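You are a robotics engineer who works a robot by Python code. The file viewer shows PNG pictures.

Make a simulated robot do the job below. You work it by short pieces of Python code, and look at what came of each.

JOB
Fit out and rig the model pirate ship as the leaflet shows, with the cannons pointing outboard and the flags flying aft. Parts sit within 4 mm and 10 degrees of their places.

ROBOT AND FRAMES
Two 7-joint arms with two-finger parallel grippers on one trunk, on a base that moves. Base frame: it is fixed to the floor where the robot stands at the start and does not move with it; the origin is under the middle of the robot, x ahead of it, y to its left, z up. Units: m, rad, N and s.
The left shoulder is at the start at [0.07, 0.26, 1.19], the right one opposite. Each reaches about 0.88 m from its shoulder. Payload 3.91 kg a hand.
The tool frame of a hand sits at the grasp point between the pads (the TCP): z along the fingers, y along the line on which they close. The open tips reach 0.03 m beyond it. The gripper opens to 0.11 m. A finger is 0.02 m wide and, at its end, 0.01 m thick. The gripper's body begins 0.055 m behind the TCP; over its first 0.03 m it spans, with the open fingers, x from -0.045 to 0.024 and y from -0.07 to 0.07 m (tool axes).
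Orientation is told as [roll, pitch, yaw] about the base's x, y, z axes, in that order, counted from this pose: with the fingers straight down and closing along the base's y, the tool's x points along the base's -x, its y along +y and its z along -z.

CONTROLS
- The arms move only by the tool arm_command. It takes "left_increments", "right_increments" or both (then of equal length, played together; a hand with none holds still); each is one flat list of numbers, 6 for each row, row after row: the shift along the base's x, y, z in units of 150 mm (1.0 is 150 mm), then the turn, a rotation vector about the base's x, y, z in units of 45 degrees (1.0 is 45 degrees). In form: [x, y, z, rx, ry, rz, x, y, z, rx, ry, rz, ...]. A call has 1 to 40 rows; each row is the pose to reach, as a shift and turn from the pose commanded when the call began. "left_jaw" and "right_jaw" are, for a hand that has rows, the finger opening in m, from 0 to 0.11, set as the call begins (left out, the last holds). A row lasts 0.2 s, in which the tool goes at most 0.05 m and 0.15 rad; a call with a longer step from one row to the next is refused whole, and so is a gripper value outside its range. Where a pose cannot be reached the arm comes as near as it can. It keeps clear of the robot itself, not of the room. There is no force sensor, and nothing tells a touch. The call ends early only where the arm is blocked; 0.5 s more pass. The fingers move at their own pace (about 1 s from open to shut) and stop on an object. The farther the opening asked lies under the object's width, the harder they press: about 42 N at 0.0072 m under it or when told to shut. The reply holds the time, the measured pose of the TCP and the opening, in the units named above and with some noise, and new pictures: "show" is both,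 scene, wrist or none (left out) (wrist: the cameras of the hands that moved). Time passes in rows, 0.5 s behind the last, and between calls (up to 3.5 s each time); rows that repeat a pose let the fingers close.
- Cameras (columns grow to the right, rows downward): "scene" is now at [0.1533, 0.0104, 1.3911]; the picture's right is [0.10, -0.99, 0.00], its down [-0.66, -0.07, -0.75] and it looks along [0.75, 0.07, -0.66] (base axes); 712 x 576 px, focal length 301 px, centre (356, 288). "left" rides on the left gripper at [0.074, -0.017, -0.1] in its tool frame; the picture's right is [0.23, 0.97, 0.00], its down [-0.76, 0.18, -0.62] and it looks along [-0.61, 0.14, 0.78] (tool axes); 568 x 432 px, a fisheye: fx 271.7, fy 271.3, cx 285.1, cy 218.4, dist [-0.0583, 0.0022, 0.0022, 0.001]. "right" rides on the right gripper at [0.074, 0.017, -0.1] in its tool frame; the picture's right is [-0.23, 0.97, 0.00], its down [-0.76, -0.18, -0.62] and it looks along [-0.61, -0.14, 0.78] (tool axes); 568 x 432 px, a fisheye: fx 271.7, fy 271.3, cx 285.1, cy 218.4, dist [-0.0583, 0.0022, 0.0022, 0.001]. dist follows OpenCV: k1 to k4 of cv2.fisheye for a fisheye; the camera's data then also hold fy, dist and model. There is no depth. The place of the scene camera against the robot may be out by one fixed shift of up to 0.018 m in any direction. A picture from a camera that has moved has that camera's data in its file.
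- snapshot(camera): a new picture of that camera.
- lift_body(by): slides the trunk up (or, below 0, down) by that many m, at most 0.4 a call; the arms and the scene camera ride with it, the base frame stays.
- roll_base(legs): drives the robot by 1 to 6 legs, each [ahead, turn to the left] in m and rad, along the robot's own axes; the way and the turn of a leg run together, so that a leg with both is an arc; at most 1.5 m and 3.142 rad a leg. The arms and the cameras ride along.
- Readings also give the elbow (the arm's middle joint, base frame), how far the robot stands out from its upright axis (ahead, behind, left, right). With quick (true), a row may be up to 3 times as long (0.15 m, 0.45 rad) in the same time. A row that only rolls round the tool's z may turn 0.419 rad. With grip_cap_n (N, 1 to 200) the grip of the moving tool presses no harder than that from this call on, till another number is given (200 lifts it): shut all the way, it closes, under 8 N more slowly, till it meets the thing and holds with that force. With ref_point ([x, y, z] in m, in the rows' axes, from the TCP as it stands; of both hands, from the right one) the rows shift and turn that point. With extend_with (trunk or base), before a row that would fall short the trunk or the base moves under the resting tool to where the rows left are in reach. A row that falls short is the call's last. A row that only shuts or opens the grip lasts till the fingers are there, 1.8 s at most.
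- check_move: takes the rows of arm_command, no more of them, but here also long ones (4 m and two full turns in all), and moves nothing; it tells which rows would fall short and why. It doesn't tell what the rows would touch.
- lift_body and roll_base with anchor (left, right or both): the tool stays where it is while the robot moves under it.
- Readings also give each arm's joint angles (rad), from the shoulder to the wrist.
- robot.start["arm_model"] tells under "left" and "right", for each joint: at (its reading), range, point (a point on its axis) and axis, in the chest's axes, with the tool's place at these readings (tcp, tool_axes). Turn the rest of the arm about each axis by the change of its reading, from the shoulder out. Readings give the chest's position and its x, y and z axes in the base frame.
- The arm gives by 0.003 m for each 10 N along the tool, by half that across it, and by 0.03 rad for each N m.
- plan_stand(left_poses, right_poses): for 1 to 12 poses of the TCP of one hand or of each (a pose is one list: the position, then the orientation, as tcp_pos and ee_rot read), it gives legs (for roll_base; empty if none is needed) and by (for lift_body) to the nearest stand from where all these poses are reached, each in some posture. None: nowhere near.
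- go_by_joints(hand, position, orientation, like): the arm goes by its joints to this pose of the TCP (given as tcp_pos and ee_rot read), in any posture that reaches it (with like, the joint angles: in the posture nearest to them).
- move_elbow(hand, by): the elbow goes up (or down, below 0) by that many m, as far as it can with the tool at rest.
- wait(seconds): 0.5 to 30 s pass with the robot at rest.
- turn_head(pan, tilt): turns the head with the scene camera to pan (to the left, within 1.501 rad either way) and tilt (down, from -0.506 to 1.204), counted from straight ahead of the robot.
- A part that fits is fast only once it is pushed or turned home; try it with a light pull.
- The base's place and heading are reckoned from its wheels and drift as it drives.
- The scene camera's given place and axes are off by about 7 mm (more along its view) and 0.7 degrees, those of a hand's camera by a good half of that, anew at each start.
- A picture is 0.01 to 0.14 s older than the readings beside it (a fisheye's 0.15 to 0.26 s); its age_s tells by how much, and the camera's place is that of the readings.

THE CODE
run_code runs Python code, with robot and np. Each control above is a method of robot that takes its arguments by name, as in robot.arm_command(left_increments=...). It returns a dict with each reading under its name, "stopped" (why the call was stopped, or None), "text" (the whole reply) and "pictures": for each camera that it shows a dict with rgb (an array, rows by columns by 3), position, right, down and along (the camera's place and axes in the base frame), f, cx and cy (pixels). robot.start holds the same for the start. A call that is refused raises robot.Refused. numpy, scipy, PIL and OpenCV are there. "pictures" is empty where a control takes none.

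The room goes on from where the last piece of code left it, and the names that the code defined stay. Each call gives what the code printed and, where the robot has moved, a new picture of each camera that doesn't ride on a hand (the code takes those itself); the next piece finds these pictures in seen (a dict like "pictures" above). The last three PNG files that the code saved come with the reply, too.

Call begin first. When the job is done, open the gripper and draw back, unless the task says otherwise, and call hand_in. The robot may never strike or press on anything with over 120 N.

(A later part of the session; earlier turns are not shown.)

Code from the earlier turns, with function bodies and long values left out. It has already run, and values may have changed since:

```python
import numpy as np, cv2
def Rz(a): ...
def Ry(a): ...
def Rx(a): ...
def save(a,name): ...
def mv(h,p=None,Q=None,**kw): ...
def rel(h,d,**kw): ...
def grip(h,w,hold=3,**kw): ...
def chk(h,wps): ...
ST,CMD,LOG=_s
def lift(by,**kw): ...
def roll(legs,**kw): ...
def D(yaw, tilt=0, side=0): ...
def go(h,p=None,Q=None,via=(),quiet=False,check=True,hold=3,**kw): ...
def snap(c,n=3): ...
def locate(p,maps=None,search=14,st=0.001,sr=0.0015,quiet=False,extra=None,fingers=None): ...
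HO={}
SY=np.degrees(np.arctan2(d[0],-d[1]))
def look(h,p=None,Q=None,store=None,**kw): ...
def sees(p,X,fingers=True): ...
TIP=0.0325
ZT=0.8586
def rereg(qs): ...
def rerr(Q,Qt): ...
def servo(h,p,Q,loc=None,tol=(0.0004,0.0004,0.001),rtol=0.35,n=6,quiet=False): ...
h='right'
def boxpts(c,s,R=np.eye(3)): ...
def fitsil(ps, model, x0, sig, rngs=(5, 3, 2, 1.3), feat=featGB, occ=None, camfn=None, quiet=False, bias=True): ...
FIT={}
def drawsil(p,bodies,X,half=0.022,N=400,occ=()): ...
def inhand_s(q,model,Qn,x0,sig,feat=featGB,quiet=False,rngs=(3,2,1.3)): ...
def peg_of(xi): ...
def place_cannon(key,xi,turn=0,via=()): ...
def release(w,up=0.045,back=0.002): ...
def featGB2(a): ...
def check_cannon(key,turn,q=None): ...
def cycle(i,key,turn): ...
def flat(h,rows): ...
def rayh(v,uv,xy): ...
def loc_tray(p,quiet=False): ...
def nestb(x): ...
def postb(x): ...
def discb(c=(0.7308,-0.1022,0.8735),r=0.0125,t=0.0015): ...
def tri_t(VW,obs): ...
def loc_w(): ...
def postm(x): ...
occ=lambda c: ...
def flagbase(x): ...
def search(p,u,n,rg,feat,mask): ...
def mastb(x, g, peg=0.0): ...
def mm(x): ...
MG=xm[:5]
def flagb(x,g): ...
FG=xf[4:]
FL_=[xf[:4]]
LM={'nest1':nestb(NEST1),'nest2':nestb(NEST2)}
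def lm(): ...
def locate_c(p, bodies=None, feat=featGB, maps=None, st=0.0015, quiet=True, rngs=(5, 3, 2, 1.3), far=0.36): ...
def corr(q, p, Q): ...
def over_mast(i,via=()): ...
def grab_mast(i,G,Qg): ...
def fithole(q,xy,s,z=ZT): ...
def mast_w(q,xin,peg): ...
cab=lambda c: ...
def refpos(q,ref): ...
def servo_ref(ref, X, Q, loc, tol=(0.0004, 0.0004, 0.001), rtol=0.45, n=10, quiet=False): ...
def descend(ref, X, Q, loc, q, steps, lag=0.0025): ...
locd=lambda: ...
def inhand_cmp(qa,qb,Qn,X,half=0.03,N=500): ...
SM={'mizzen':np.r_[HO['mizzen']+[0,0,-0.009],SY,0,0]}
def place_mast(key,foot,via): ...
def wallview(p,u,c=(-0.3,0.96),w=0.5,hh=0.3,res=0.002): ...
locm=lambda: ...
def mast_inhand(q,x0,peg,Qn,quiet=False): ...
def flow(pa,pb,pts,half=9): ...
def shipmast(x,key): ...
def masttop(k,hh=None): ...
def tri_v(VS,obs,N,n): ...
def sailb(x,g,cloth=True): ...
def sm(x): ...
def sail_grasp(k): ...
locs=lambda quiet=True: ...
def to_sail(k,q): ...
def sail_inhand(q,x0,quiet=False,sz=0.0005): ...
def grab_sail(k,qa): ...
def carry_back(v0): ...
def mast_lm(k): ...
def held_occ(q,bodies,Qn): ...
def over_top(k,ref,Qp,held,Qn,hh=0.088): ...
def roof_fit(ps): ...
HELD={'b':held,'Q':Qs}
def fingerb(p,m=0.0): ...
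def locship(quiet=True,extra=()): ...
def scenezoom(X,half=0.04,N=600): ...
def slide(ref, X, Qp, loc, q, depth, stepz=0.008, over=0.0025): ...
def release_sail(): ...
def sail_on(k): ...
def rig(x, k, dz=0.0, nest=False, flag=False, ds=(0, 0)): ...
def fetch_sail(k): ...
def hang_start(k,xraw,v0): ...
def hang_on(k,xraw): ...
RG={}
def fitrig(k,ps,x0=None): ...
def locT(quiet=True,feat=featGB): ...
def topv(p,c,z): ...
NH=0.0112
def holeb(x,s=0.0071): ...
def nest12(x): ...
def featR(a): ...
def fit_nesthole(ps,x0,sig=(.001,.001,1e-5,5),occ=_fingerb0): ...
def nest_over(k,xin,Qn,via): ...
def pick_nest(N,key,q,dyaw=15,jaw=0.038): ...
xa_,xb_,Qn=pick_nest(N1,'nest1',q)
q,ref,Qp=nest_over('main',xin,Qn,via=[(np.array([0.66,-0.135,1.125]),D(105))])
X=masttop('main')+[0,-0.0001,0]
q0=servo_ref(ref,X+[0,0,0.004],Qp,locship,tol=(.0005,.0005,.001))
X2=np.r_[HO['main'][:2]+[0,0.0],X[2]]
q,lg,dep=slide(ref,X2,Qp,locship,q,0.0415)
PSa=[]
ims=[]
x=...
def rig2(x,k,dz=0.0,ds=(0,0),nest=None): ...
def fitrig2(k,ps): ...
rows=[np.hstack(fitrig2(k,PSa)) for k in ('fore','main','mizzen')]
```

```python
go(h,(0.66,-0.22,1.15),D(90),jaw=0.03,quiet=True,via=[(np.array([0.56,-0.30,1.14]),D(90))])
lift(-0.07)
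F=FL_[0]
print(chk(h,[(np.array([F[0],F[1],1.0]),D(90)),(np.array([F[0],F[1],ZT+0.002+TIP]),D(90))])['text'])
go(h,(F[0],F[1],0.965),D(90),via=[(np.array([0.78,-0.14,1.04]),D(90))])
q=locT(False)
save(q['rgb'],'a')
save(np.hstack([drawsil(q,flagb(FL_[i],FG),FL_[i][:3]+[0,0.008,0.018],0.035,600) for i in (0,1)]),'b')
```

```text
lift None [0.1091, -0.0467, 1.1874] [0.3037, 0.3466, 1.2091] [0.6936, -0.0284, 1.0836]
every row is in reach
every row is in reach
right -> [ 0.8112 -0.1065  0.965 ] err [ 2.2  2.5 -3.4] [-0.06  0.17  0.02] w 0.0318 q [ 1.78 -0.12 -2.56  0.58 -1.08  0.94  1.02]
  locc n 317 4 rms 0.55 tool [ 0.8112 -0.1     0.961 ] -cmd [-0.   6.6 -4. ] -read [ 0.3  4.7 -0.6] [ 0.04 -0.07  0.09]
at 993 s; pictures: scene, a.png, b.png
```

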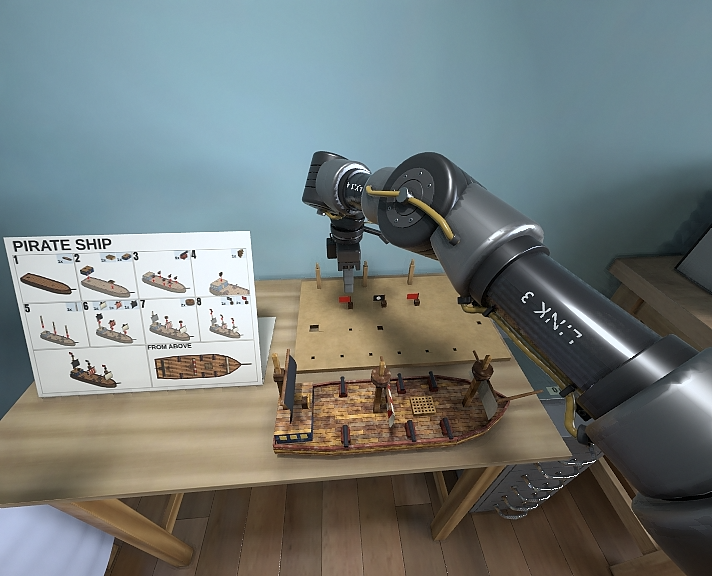

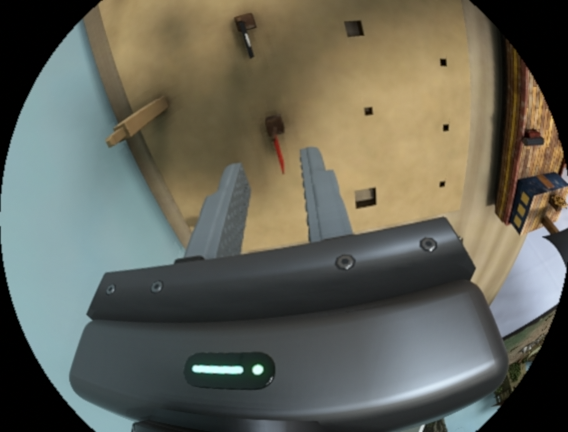

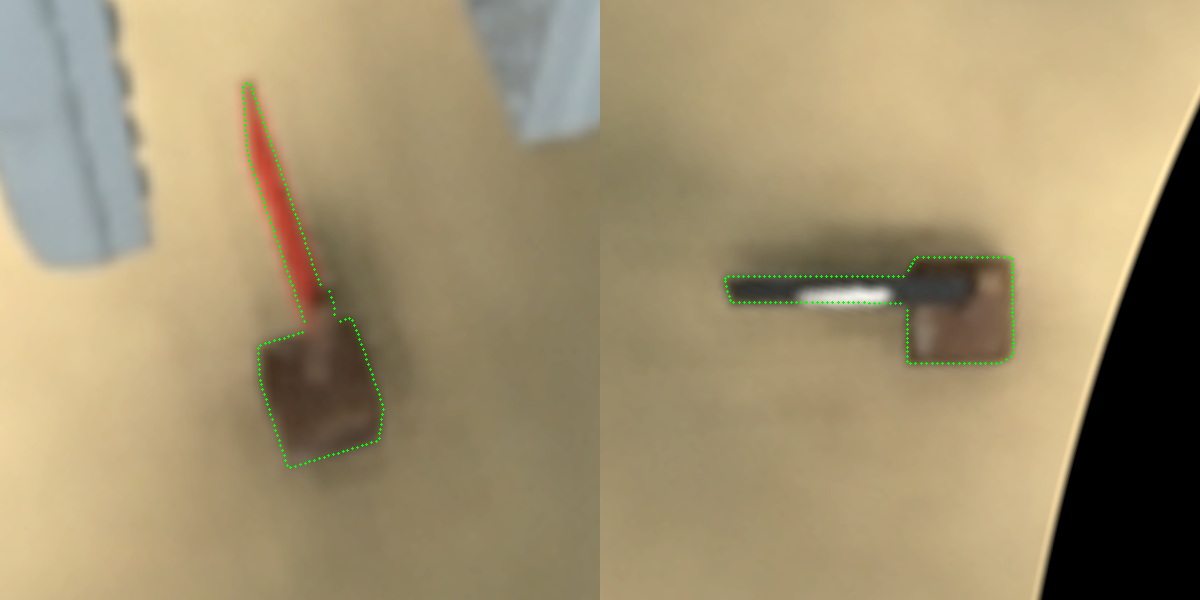

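```python
go(h,(0.72,-0.12,1.03),D(90),quiet=True)
r=roll([[0.08,0]])
print(r['text'])
q=locate(snap(h,4),search=30,st=0.006)
print(CMD[h][0])
```

```text
roll None [0.1758, -0.0114, 0.461] [0.3715, 0.3794, 1.2099] [0.7908, 0.1199, 1.0319]
time_s: 997.3
left_tcp_pos: [0.3715, 0.3794, 1.2099]
left_ee_rot: [0.004, -0.346, -1.29]
left_gripper_width: 0.1102
left_joint angles: [2.683, 0.932, -1.995, 2.232, -1.141, 0.941, 1.332]
left_elbow: [0.1054, 0.5621, 1.4013]
right_tcp_pos: [0.7908, 0.1199, 1.0319]
right_ee_rot: [0.001, 0.003, 1.85]
right_gripper_width: 0.0298
right_joint angles: [2.009, 0.182, -2.089, 1.304, -1.272, 0.531, 1.271]
right_elbow: [0.6854, -0.096, 1.3302]
trunk travel left (down, up): [-0.696, 0.244]
robot x, y, heading: [0.1758, -0.0114, 0.461]
stands out: [0.667, 0.284, 0.622, 0.383]
chest position: [0.1789, -0.0139, 1.1872]
chest axes: [[0.8956, 0.4449, 0.0017], [-0.4449, 0.8956, 0.0], [-0.0015, -0.0007, 1.0]]
head pan, tilt: [-0.251, 0.7]
  loc n 53 / 58 med 0.13 tool [ 0.7978 -0.099   1.0272] -cmd [ 4.2  5.4 -4.7] [-0.02  0.16 -0.05] -read [ 5.7  3.9 -4.4]
[ 0.7936 -0.1044  1.0319]
at 997 s; pictures: scene
```

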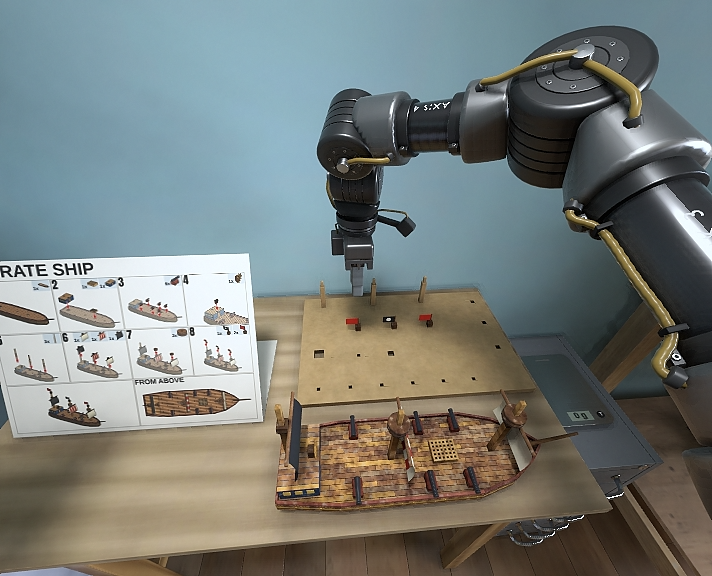

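```python
qs=[]
look(h,(0.68,-0.14,1.04),D(90),qs)
look(h,(0.70,-0.20,1.00),D(100),qs)
rereg(qs)
F=FL_[0]
go(h,(F[0],F[1],0.965),D(90),quiet=True)
q=locT(False)
save(np.hstack([drawsil(q,flagb(FL_[i],FG),FL_[i][:3]+[0,0.008,0.018],0.035,600) for i in (0,1)]),'b')
```

```text
loc n 144 / 166 med 0.15 tool [ 0.6815 -0.1359  1.0372] -cmd [ 1.5  4.1 -2.8] [-0.21  0.04 -0.17] -read [ 1.3  4.5 -0.7]
  loc n 135 / 154 med 0.11 tool [ 0.7006 -0.1962  0.9965] -cmd [ 0.6  3.8 -3.5] [-0.15  0.16  0.01] -read [ 0.3  1.7 -0.9]
rereg yaw 0.10 shift at ship [0.6 2.8 0. ]
  locc n 324 5 rms 0.53 tool [ 0.8117 -0.1044  0.9631] -cmd [ 0.5  2.2 -1.9] -read [-0.8 -0.7  0.2] [ 0.01 -0.09 -0.06]
at 1002 s; pictures: scene, b.png
```

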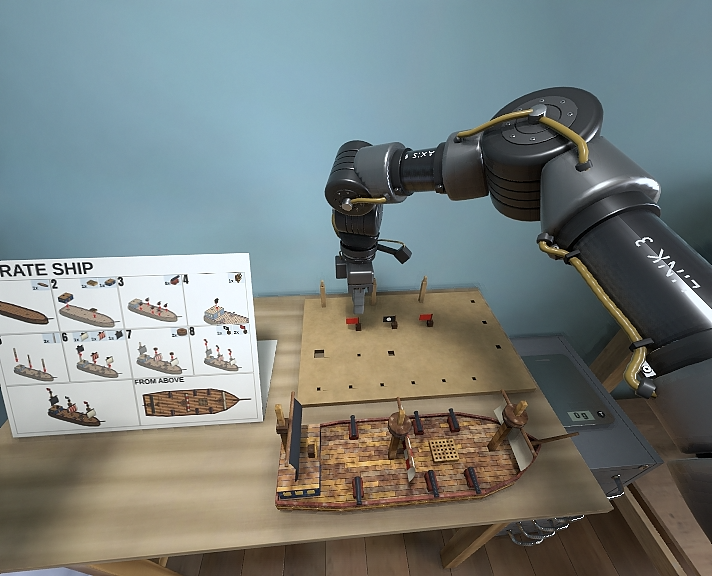

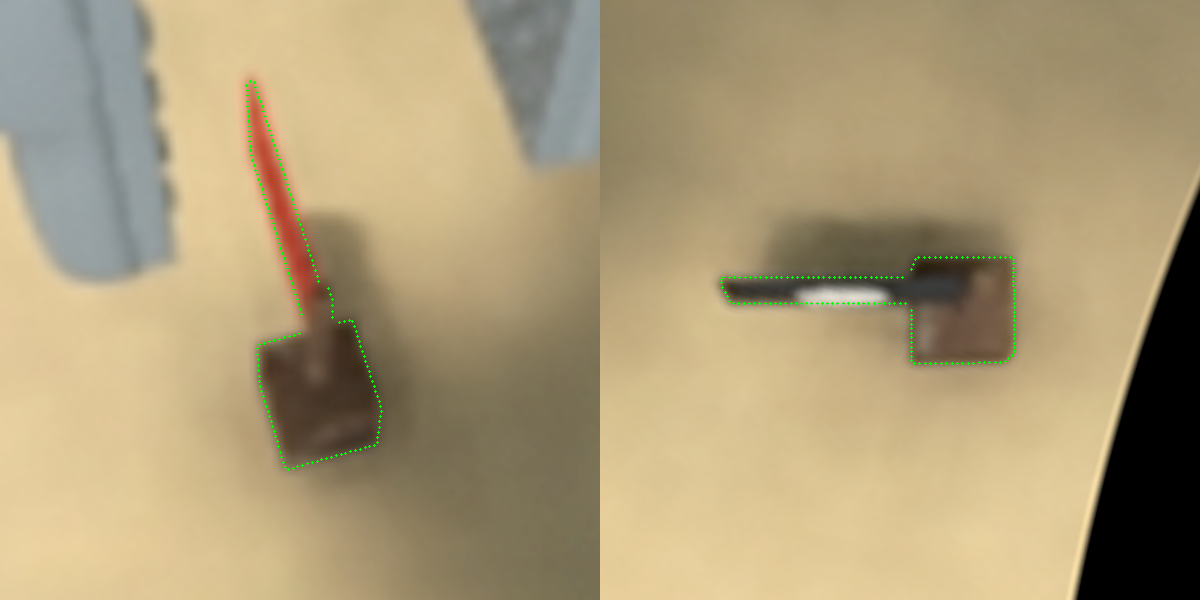

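```python
def flag_down(F,q,gap=0.0018):
    Qg=D(90+F[3]); G=np.array([F[0],F[1],ZT+gap+TIP])
    go(h,*corr(q,G+[0,0,0.04],Qg),quiet=True); q=locT(False)
    go(h,*corr(q,G+[0,0,0.016],Qg),quiet=True,step=0.008); q=locT(False)
    go(h,*corr(q,G+[0,0,0.004],Qg),step=0.006,quiet=True)
    q=servo(h,G,Qg,loc=locT,tol=(0.0006,0.0006,0.0008),rtol=0.6)
    return q
q=flag_down(F,q)
save(drawsil(q,flagb(F,FG),F[:3]+[0,0.0,0.014],0.03,700),'b')
```

```text
locc n 347 0 rms 0.53 tool [ 0.8095 -0.107   0.9321] -cmd [-1.2  1.7 -2.7] -read [-0.8  0.6 -0.1] [-0.08 -0.04 -0.02]
  locc n 348 0 rms 0.54 tool [ 0.8119 -0.1073  0.9095] -cmd [-0.5  1.  -2.1] -read [-0.3  0.7 -0.8] [-0.06 -0.01 -0.05]
  servo 0 n 354 [ 0.53 -0.47  4.88] [0.34 0.21 0.01]
  servo 1 n 348 [-1.02  0.12 -0.67] [-0.21 -0.25 -0.01]
  servo 2 n 350 [-0.47  0.54 -0.  ] [-0.23  0.25 -0.01]
at 1008 s; pictures: scene, b.png
```

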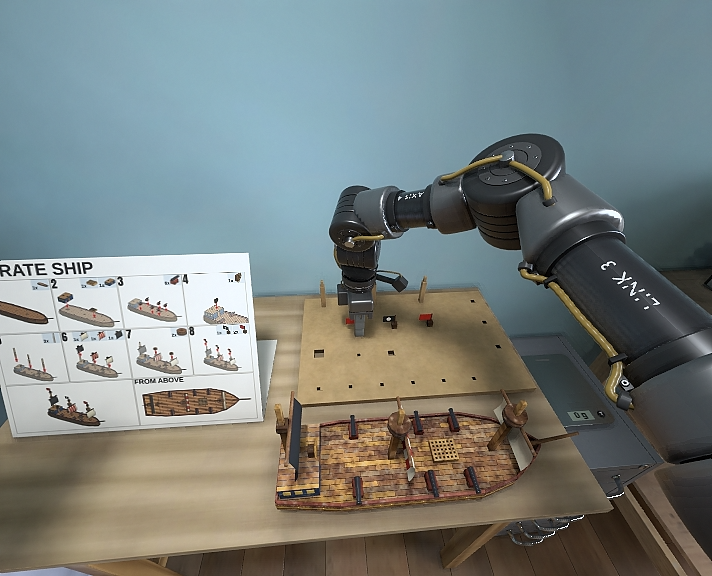

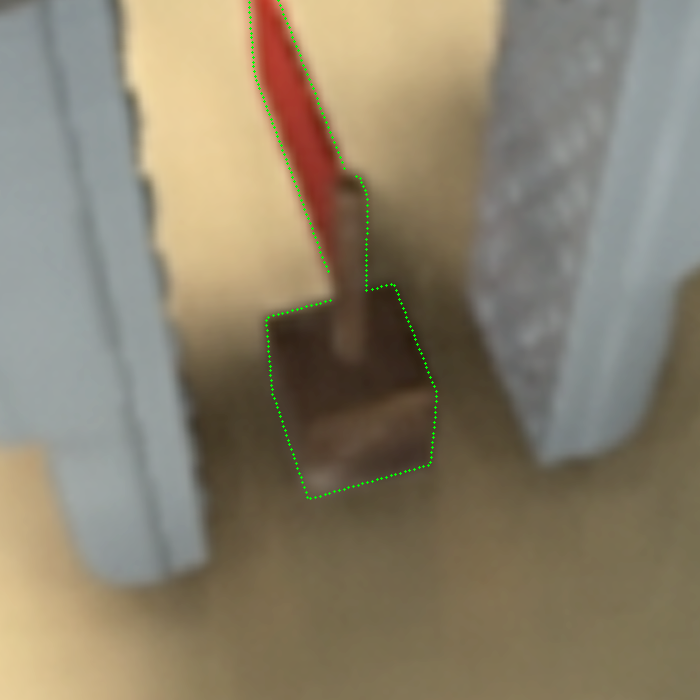

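```python
def flag_grip(F,key):
    Qn=D(90)
    grip(h,0.0,hold=9,grip_cap_n=13); del LM[key]; qg=locT()
    tp,Q=qg['true']; Rr=Qn@Q.T; x0=np.r_[Rr@(F[:3]-tp),0]; print('at grasp',x0*1e3)
    x1,A=inhand_s(qg,lambda x:flagb(x,FG),Qn,x0,[.001,.001,1e-4,2])
    rel(h,(0,0,0.018),step=0.004,hold=0,quiet=True); rel(h,(0,0,0.035),step=0.01,hold=3,quiet=True); q=snap(h,5)
    x2,B=inhand_s(q,lambda x:flagb(x,FG),Qn,x1,[.001,.001,3e-4,2])
    save(np.hstack([A,B]),'a'); save(q['rgb'],'b'); return x1,x2,Qn,qg,q
x1,x2,Qn,qg,ql=flag_grip(F,'flag0')
```

```text
right at [ 0.8131 -0.1072  0.8923] err mm [ 1.3 -0.1 -2.3] rot deg [ 0.21  0.3  -0.22] w 0.0117 t 1011.2
at grasp [ -0.0538  -0.4198 -34.1514   0.    ]
  inhand n 30 rms 0.33 [  0.12  -0.13 -34.15] [-0.15] sd [0.1  0.17 0.1 ]
  inhand n 47 rms 0.44 [  0.    -0.53 -34.04] [-0.18] sd [0.08 0.17 0.29]
at 1014 s; pictures: scene, a.png, b.png
```

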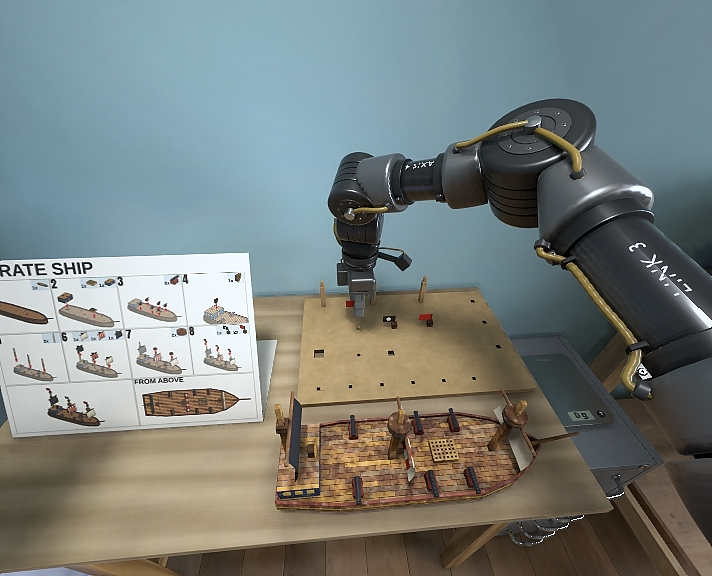

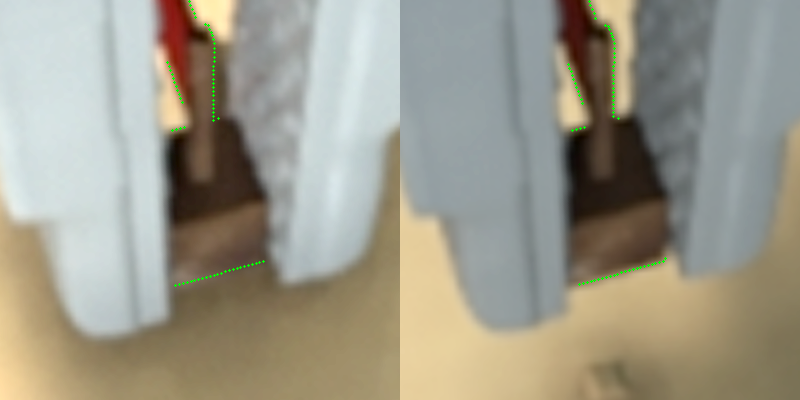

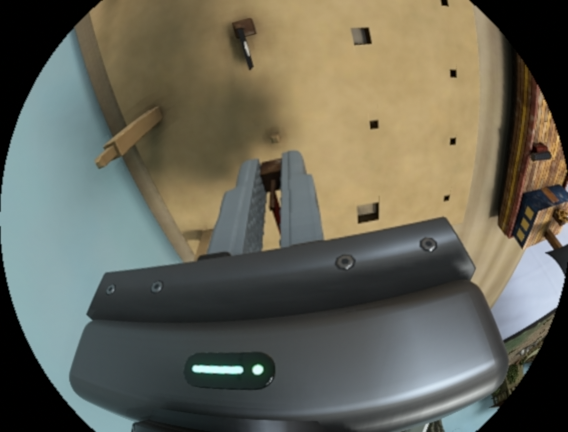

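```python
def flag_over(k,xin,Qn,back=True,up=0.08):
    ref=Qn.T@np.array(xin[:3]); Qp=Rz(SY-xin[3])@Qn; HELD['b']=flagb(xin,FG); HELD['Q']=Qn; X=masttop(k)
    p=CMD[h][0]; go(h,(0.74,p[1],1.10),D(90),via=[(np.array([p[0]-0.01,p[1],1.0]),D(90))],quiet=True)
    lift(up)
    if back: roll([[-0.08,0]])
    qs=[]; HELD['on']=True
    go(h,(0.60,X[1]-0.03,1.17),D(90),quiet=True); qs.append(locate(snap(h,4),search=30,st=0.006))
    HELD['on']=False; rereg(qs)
    go(h,X-Qp@ref+[0,0,0.05],Qp,via=[(np.r_[X[:2],1.17],Qp)])
    q=locate(snap(h,3),search=20,st=0.004); go(h,*corr(q,X-Qp@ref+[0,0,0.04],Qp),quiet=True); q=locship(False)
    HELD['on']=True
    x=RG[k].copy(); x2=fitsil([q],lambda y:rig2(np.r_[x[:4],y],k,x[6],ds=x[7:9]),x[4:6],[1,1],rngs=(2,1.3),feat=None,occ=fingerb,bias=False); HELD['on']=False
    print('lean was',x[4:6],'now',x2)
    save(drawsil(q,rig2(x[:6],k,x[6],ds=x[7:9]),X-[0,0,0.02],0.04,700),'b'); return q,ref,Qp,X
xin=np.r_[0.0,-0.0004,-0.0341,-0.15]
q,ref,Qp,X=flag_over('mizzen',xin,Qn)
print((refpos(q,ref)-X)*1e3)
```

```text
lift None [0.1801, -0.0128, 1.2645] [0.3744, 0.3817, 1.2886] [0.7407, 0.0988, 1.1774]
roll None [0.1057, -0.0463, 0.468] [0.3038, 0.3479, 1.2874] [0.6708, 0.0676, 1.1769]
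  loc n 111 / 123 med 0.20 tool [ 0.5955 -0.0174  1.171 ] -cmd [-4.5 -0.3  1. ] [-0.05 -0.03  0.2 ] -read [-1.8 -1.1  0.4]
rereg yaw -0.13 shift at ship [-1.9 -1.   0. ]
right -> [0.5202 0.0133 1.1363] err [ 1.6 -0.3  2.3] [-0.    0.06  0.04] w 0.0117 q [ 2.14 -0.01 -1.84  1.81 -1.16  0.49  2.01]
  loc n 103 / 109 med 0.12 tool [0.5197 0.0126 1.1365] -cmd [-0.6 -0.7  0.1] [-0.08  0.01  0.28] -read [-0.1  0.1  0.4]
  locc n 34 110 rms 0.44 tool [0.5186 0.0129 1.1263] -cmd [-2.2 -1.1  0. ] -read [-0.9 -0.4 -0.2] [-0.   -0.03  0.05]
  sil n 195 rms 0.46 [ 1.1912  0.0071 -0.    ] sd [22.67 31.88  0.1 ]
lean was [1.2413 0.0816] now [1.1912 0.0071]
[-1.5924 -0.4401 39.9208]
at 1024 s; pictures: scene, b.png
```

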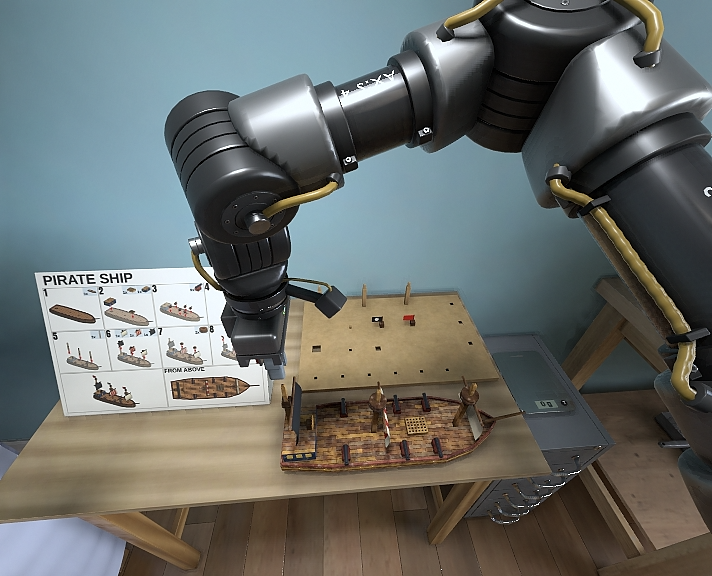

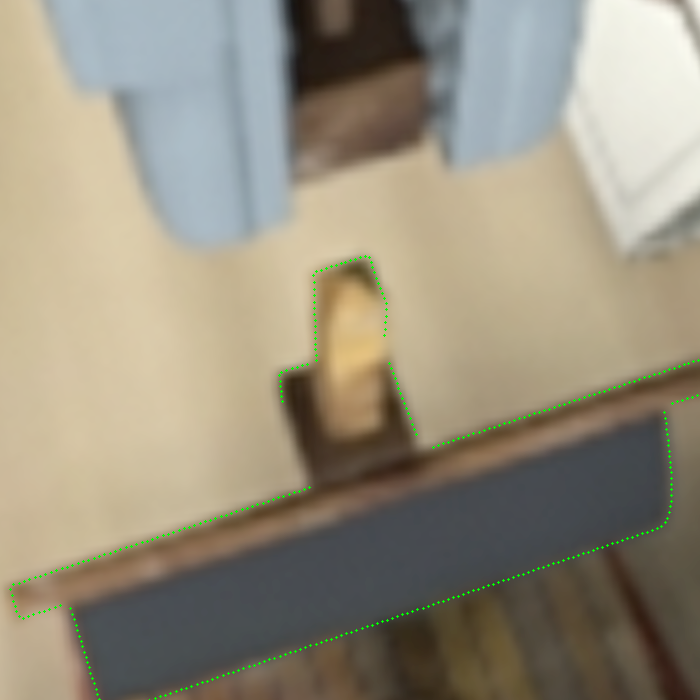

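```python
X=masttop('mizzen')+[0,0.0005,0]
go(h,*corr(q,X-Qp@ref+[0,0,0.008],Qp),step=0.012,quiet=True)
q0=servo_ref(ref,X+[0,0,0.003],Qp,locship,tol=(.0005,.0006,.001))
print((refpos(q0,ref)-X)*1e3)
q,lg=descend(ref,X,Qp,locship,q0,[.005,.003,.0025,.0025])
print(lg)
save(inhand_cmp(q0,q,Qn,(0,0,-0.034),half=0.025),'a')
x=RG['mizzen']
save(drawsil(q,rig2(x[:6],'mizzen',x[6],ds=x[7:9]),X-[0,0,0.02],0.04,700),'b')
```

```text
servo 0 n 146 [-0.89  0.    5.01] [-0.04 -0.14  0.2 ]
  servo 1 n 178 [-0.09 -0.92 -0.13] [ 0.02 -0.16  0.19]
  servo 2 n 178 [ 0.09 -0.81  0.03] [ 0.01 -0.18  0.16]
  servo 3 n 180 [-0.42  0.92  0.88] [-0.08 -0.16  0.16]
  servo 4 n 179 [-0.3  -0.1   0.87] [ 0.01 -0.09  0.18]
[-0.2996 -0.1038  3.8696]
  down 5.0 n 179 true [ 0.11 -0.26 -2.6 ] [ 0.02 -0.15  0.17] lag -1.5
  down 8.0 n 199 true [ 0.14  0.44 -4.41] [-0.06 -0.14  0.2 ] lag -0.3
  down 10.5 n 196 true [ 0.28  0.8  -7.47] [-0.06 -0.16  0.17] lag -0.8
  down 13.0 n 197 true [ 0.35  1.14 -8.38] [ 0.08 -0.18  0.18] lag 0.7
0.0007476035261133607
at 1034 s; pictures: scene, a.png, b.png
```

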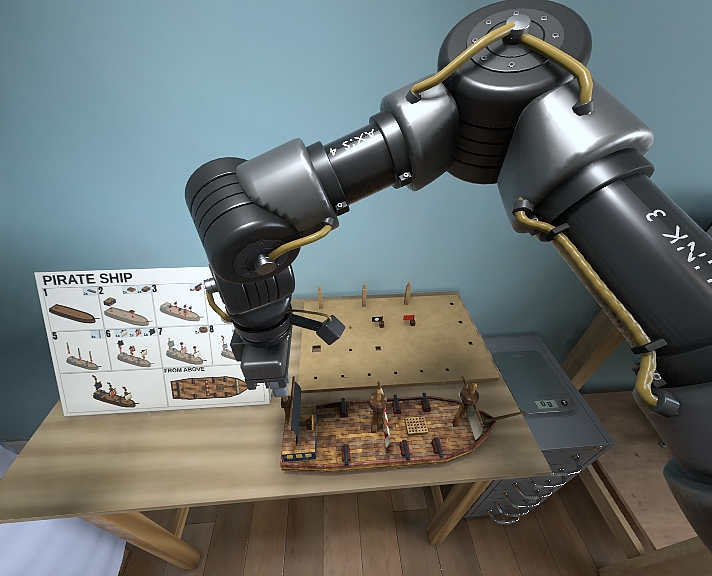

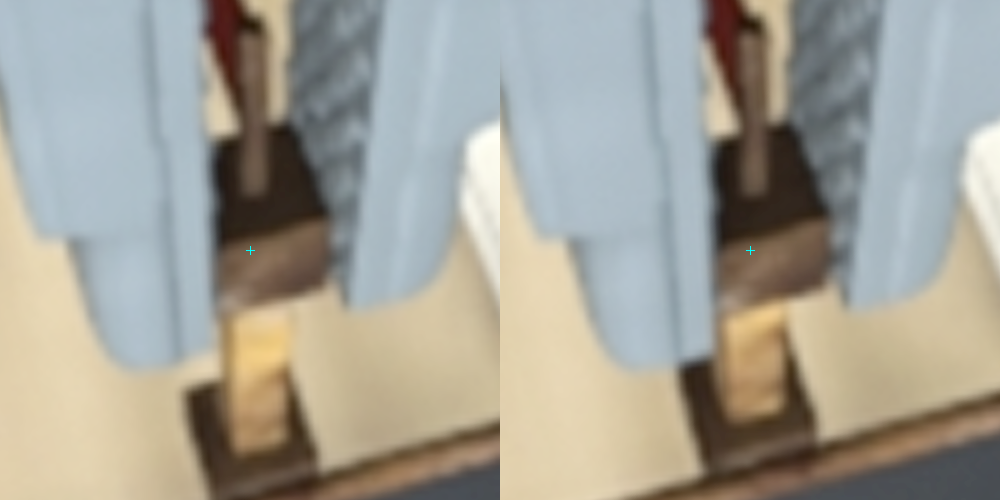

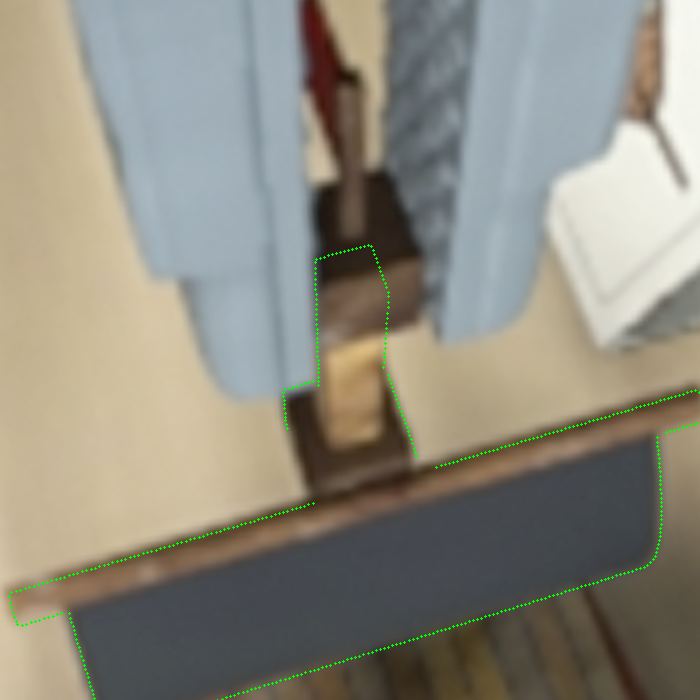

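```python
X2=np.r_[HO['mizzen'][:2]+[0,-0.0005],X[2]]
q,lg,dep=slide(ref,X2,Qp,locship,q,0.011,over=0.002)
print(lg,dep)
save(inhand_cmp(q0,q,Qn,(0,0,-0.034),half=0.025),'a')
```

```text
to -9.0 n 195 true [ 0.11 -0.75 -8.42] [ 0.08 -0.19  0.18] lag 0.6
  to -11.2 n 195 true [-0.59 -0.42 -8.98] [ 0.07 -0.28  0.16] lag 2.2
0.0022194608680803363 0.00898053913191954
at 1036 s; pictures: scene, a.png
```

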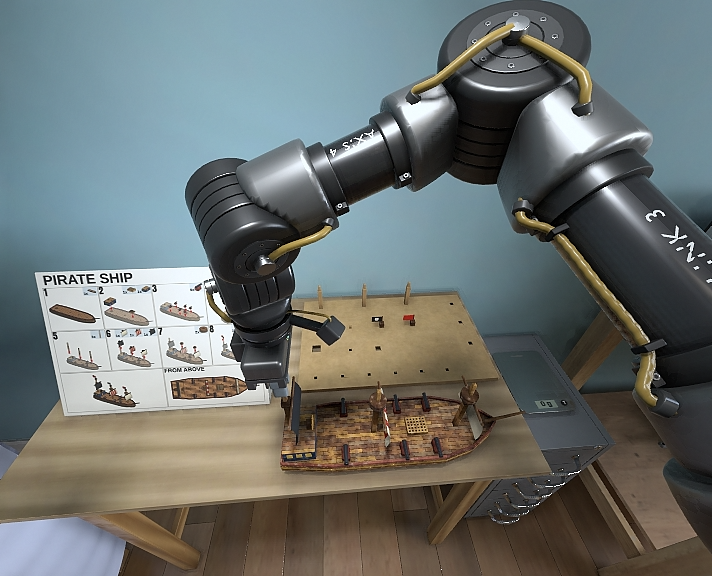

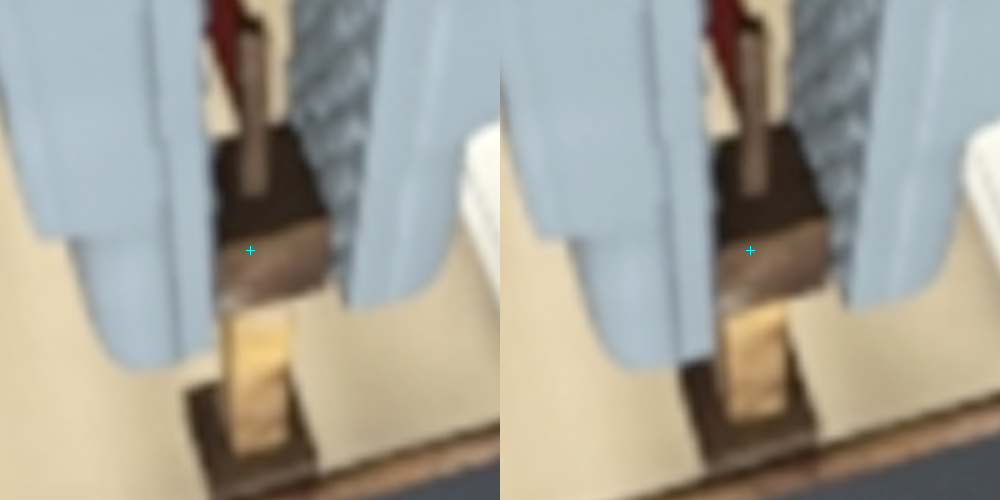

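```python
for d in ((0.0005,0.0003,-0.0017),(0,0,0)):
    mv(h,CMD[h][0]+d,step=0.002,hold=3,quiet=True); q=locship(); print((refpos(q,ref)-X2)*1e3,rerr(q['true'][1],Qp))
save(inhand_cmp(q0,q,Qn,(0,0,-0.034),half=0.025),'a')
```

```text
[-0.5374 -0.5047 -8.9278] [ 0.0809 -0.2759  0.1626]
[-0.5299 -0.4654 -8.8641] [ 0.0692 -0.2596  0.1676]
at 1038 s; pictures: scene, a.png
```

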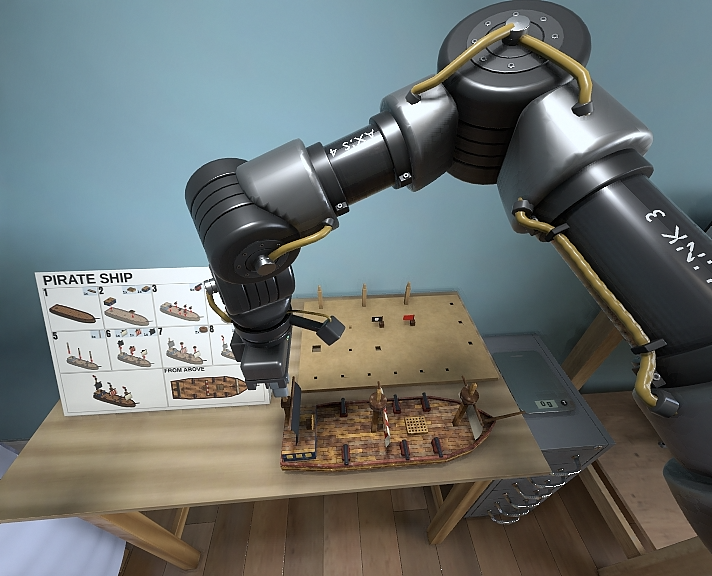

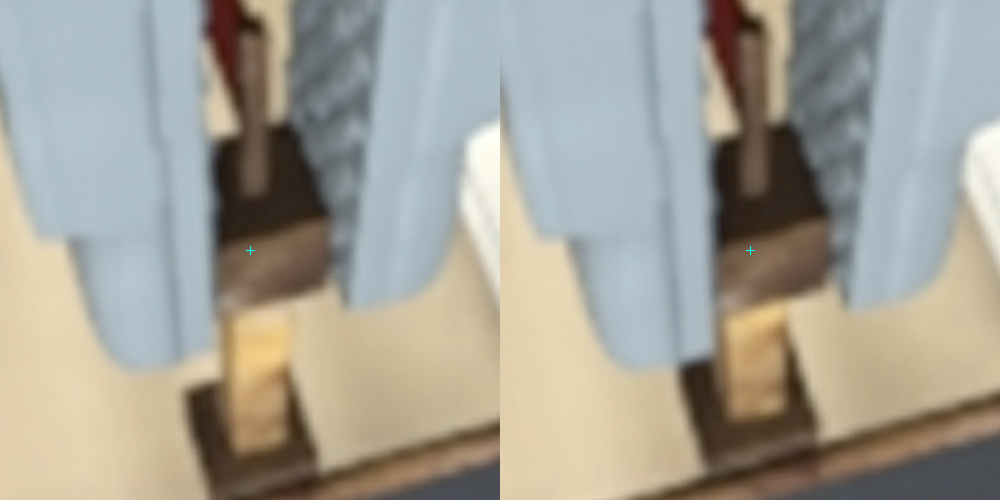

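```python
release(0.036,up=0.085,back=0.003)
HELD['b']=[]
grip(h,0.08,hold=2,quiet=True)
PSb=[]
look(h,None,None,PSb) if False else PSb.append(locate(snap(h,3)))
look(h,(0.61,-0.01,1.14),D(185,28),PSb,via=[(np.array([0.58,-0.01,1.17]),D(150,15))])
x=RG['mizzen']; Fm=np.r_[masttop('mizzen')-[0,0,0.0087],SY]
save(np.hstack([drawsil(p,flagb(Fm,FG),Fm[:3]+[0,0.005,0.005],0.045,700) for p in PSb]),'a')
```

```text
loc n 101 / 110 med 0.13 tool [0.5215 0.0163 1.1597] -cmd [-2.5 -0.4  0.4] [-0.16 -0.16  0.18] -read [-0.2  0.4 -0.4]
  loc n 143 / 161 med 0.18 tool [ 0.6082 -0.0115  1.1404] -cmd [-1.8 -1.5  0.4] [-0.02 -0.05  0.13] -read [ 1.8  1.1 -1.6]
at 1048 s; pictures: scene, a.png
```

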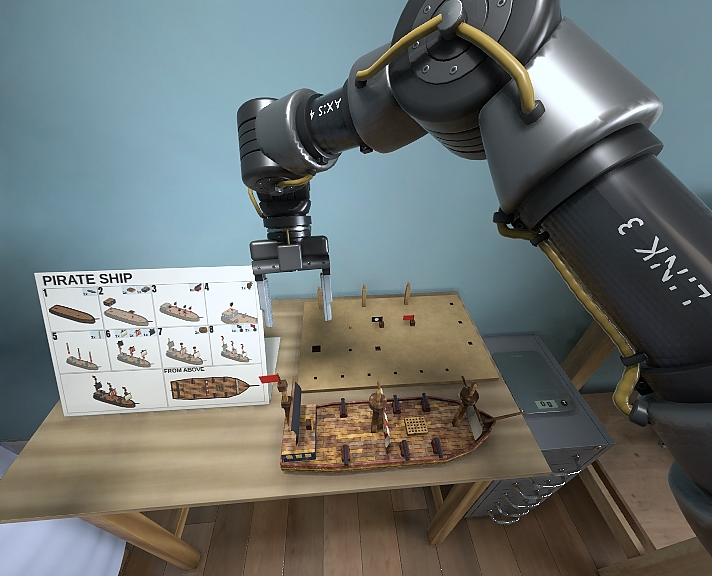

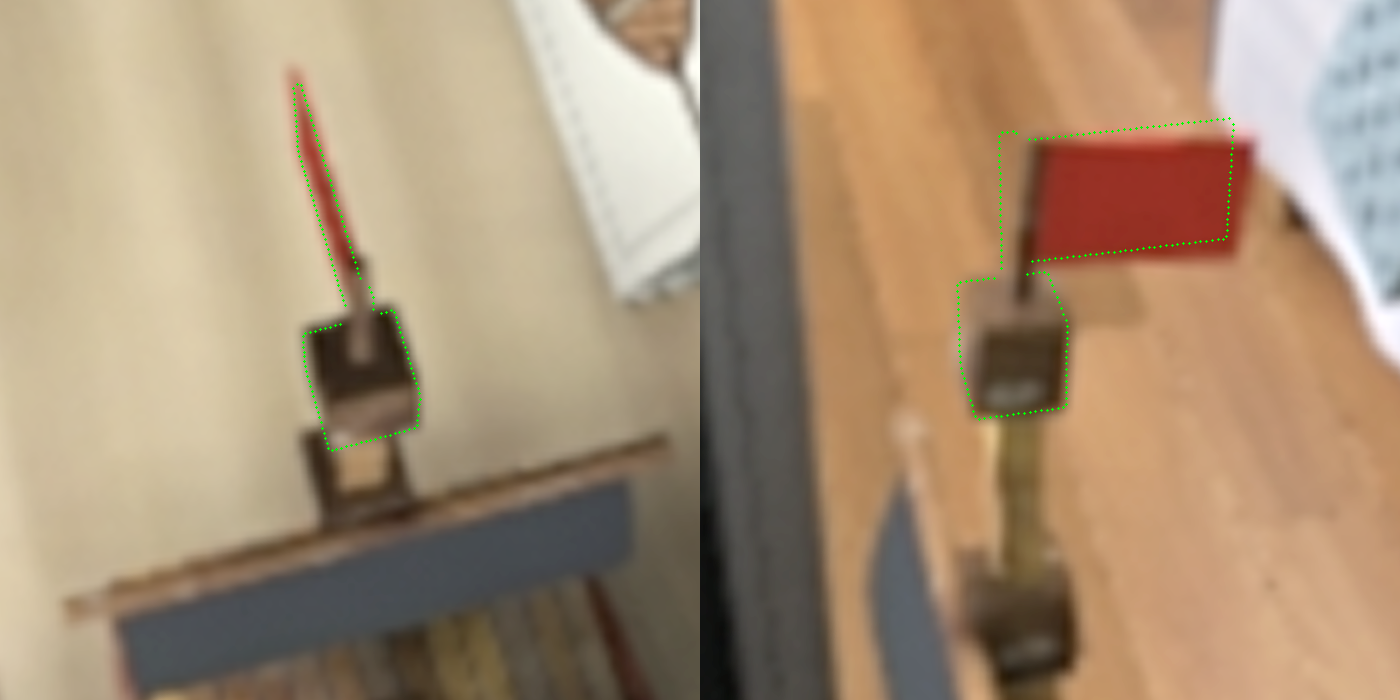

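```python
def flag6(x):
    R=Rx(x[4])@Ry(x[5]); B=flagb([0,0,0,x[3]],FG); return [b@R.T+np.array(x[:3]) for b in B]
def fitflag(k,ps,t0=-5):
    x0=np.r_[masttop(k)-[0,0,0.0087],SY,t0,0]
    ps=[p for p in ps if sees(p,masttop(k),False)]
    occ=lambda c: fingerb(c)+[boxpts(masttop(k)-[0,0,0.03],(0.007,0.007,0.04),np.eye(3))]*0
    x=fitsil(ps,flag6,x0,[.002,.002,.002,6,6,6],rngs=(4,3,2,1.3),feat=None,occ=fingerb,bias=False,quiet=True)
    print(k,len(ps),'rms %.2f'%FIT['rms'],'base off socket axis',np.round((x[:2]-HO[k][:2])*1e3,2),'depth %.1f'%((masttop(k)[2]-x[2])*1e3),'yaw,tilt',np.round(x[3:],1))
    return x,[drawsil(p,flag6(x),x[:3]+[0,0.008,0.012],0.035,450) for p in (ps*4)[:4]]
look(h,(0.61,-0.06,1.13),D(165,35),PSb)
xf,ims=fitflag('mizzen',PSb)
save(np.hstack(ims),'a')
```

```text
loc n 133 / 156 med 0.14 tool [ 0.6084 -0.0634  1.1302] -cmd [-1.6 -3.4  0.2] [ 0.1  -0.09  0.22] -read [ 1.4 -1.1 -1.2]
mizzen 3 rms 0.56 base off socket axis [ 0.11 -3.3 ] depth 8.5 yaw,tilt [ 0.2 -5.8  0.1]
at 1050 s; pictures: scene, a.png
```

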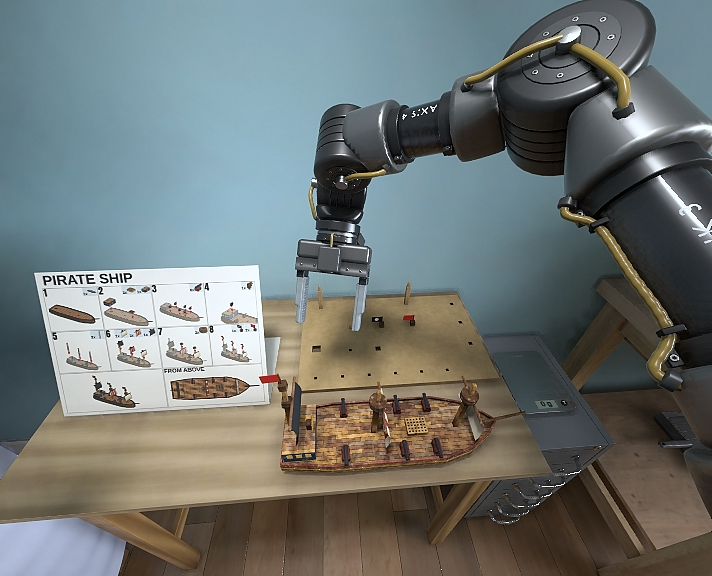

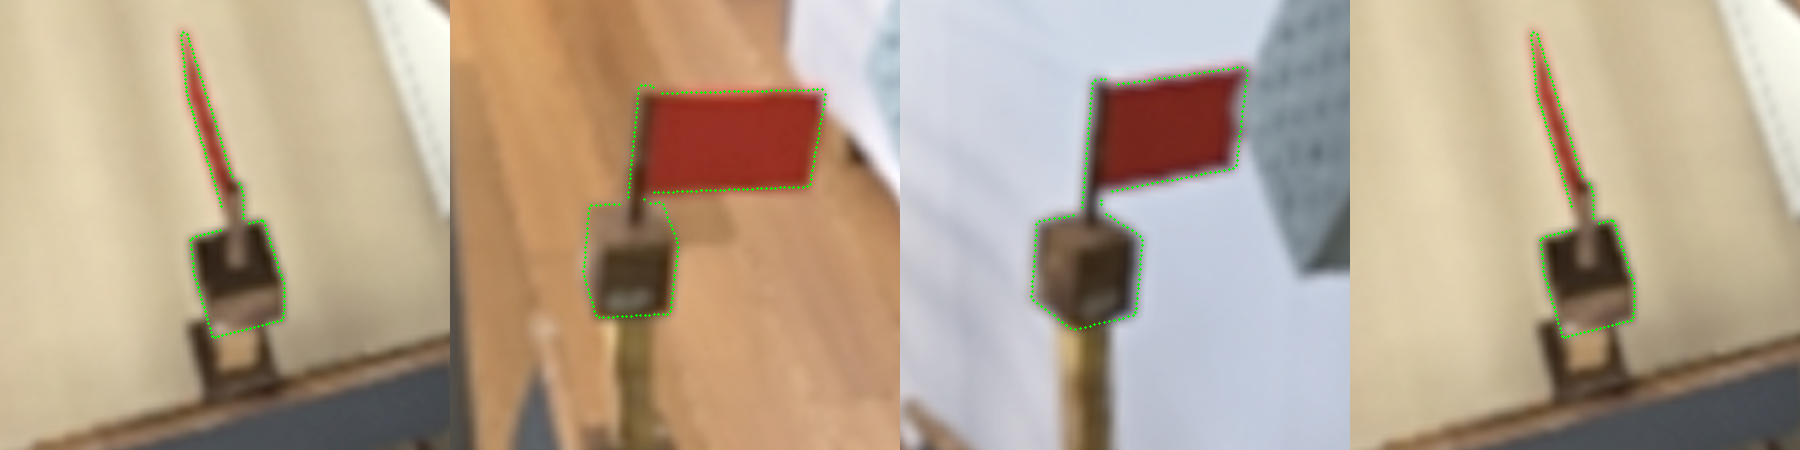

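```python
def to_flag(i,dn=-0.08):
    F=FL_[i]
    go(h,(0.65,F[1]+0.0,1.16),D(90),jaw=0.03,quiet=True)
    lift(dn); roll([[0.08,0]])
    qs=[]
    go(h,(0.69,-0.17,1.04),D(90),quiet=True); qs.append(locate(snap(h,4),search=30,st=0.006))
    go(h,(0.70,-0.21,1.00),D(100),quiet=True); qs.append(locate(snap(h,4),search=30,st=0.006))
    rereg(qs)
    go(h,(F[0],F[1],0.965),D(90)); q=locT(False)
    save(drawsil(q,flagb(F,FG),F[:3]+[0,0.008,0.018],0.035,600),'a'); return q
q=to_flag(1)
```

```text
lift None [0.1089, -0.0484, 1.1862] [0.3035, 0.3463, 1.21] [0.6777, -0.0063, 1.0826]
roll None [0.1775, -0.0135, 0.463] [0.3745, 0.3815, 1.2079] [0.7481, 0.0287, 1.0811]
  loc n 149 / 163 med 0.15 tool [ 0.6874 -0.1678  1.0402] -cmd [-2.6  2.2  0.2] [-0.15 -0.15  0.21] -read [1.3 2.5 0.6]
  loc n 128 / 149 med 0.12 tool [ 0.6972 -0.2085  0.9994] -cmd [-2.8  1.5 -0.6] [ 0.01 -0.08 -0.25] -read [1.9 2.8 0.5]
rereg yaw 0.18 shift at ship [1.2 2.2 0. ]
right -> [ 0.8117 -0.1913  0.965 ] err [-3.2 -2.   3.1] [-0.12  0.17  0.29] w 0.0303 q [ 1.96  0.37 -2.22  1.43 -1.12  0.43  1.21]
  locc n 269 6 rms 0.58 tool [ 0.8074 -0.1926  0.9664] -cmd [-4.3 -1.2  1.4] -read [ 0.9 -0.1 -0.7] [-0.06 -0.02  0.05]
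at 1061 s; pictures: scene, a.png
```

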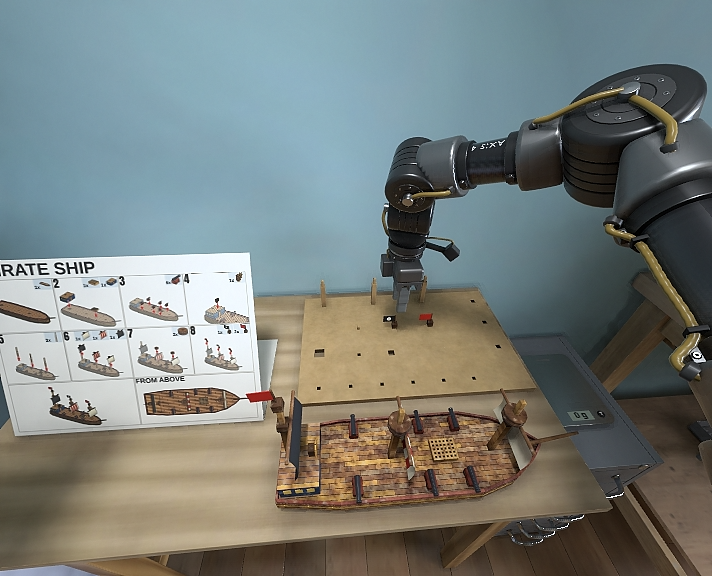

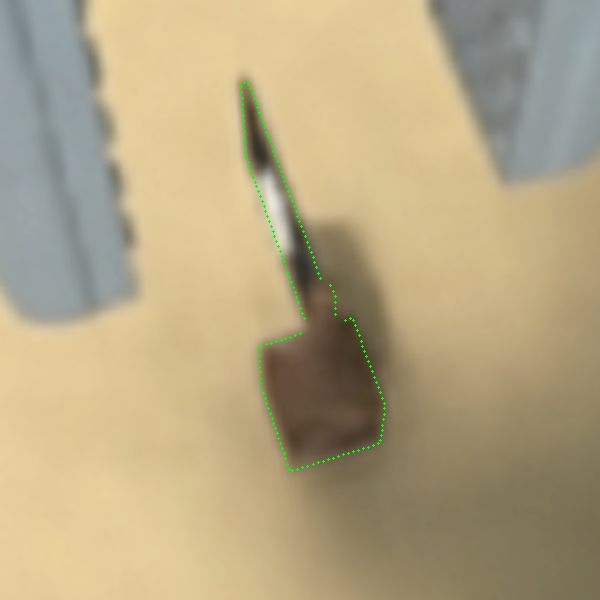

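```python
F=FL_[1]
q=flag_down(F,q)
e=q['true'][0]-np.array([F[0],F[1],ZT+0.0018+TIP]); print(e*1e3)
assert np.abs(e).max()<0.0015
x1,x2,Qn,qg,ql=flag_grip(F,'flag1')
```

```text
locc n 305 0 rms 0.56 tool [ 0.8119 -0.1896  0.9328] -cmd [-4.1  0.5  1.4] -read [ 0.5 -0.7  0.7] [-0.04 -0.02  0.04]
  locc n 321 0 rms 0.58 tool [ 0.8133 -0.1919  0.9091] -cmd [-2.6  0.   1.6] -read [-0.5  1.1  0.1] [ 0.01 -0.04  0.11]
  servo 0 n 314 [ 1.29 -0.52  3.69] [ 0.03 -0.19  0.24]
  servo 1 n 308 [ 0.92  0.23 -0.02] [0.17 0.42 0.26]
  servo 2 n 314 [-1.36  0.44 -0.01] [ 0.02 -0.17 -0.23]
  servo 3 n 313 [ 0.    0.31 -0.21] [ 0.04 -0.13 -0.24]
[ 0.004   0.3106 -0.2103]
right at [ 0.8125 -0.1916  0.8921] err mm [-0.8 -0.3  0.4] rot deg [-0.01 -0.22  0.03] w 0.0119 t 1071.6
at grasp [ -0.086    0.439  -34.1435   0.    ]
  inhand n 29 rms 0.34 [  0.09   0.83 -34.14] [-0.34] sd [0.1  0.23 0.1 ]
  inhand n 44 rms 0.43 [  0.05   0.62 -34.09] [-0.28] sd [0.08 0.18 0.29]
at 1074 s; pictures: scene, a.png, b.png
```

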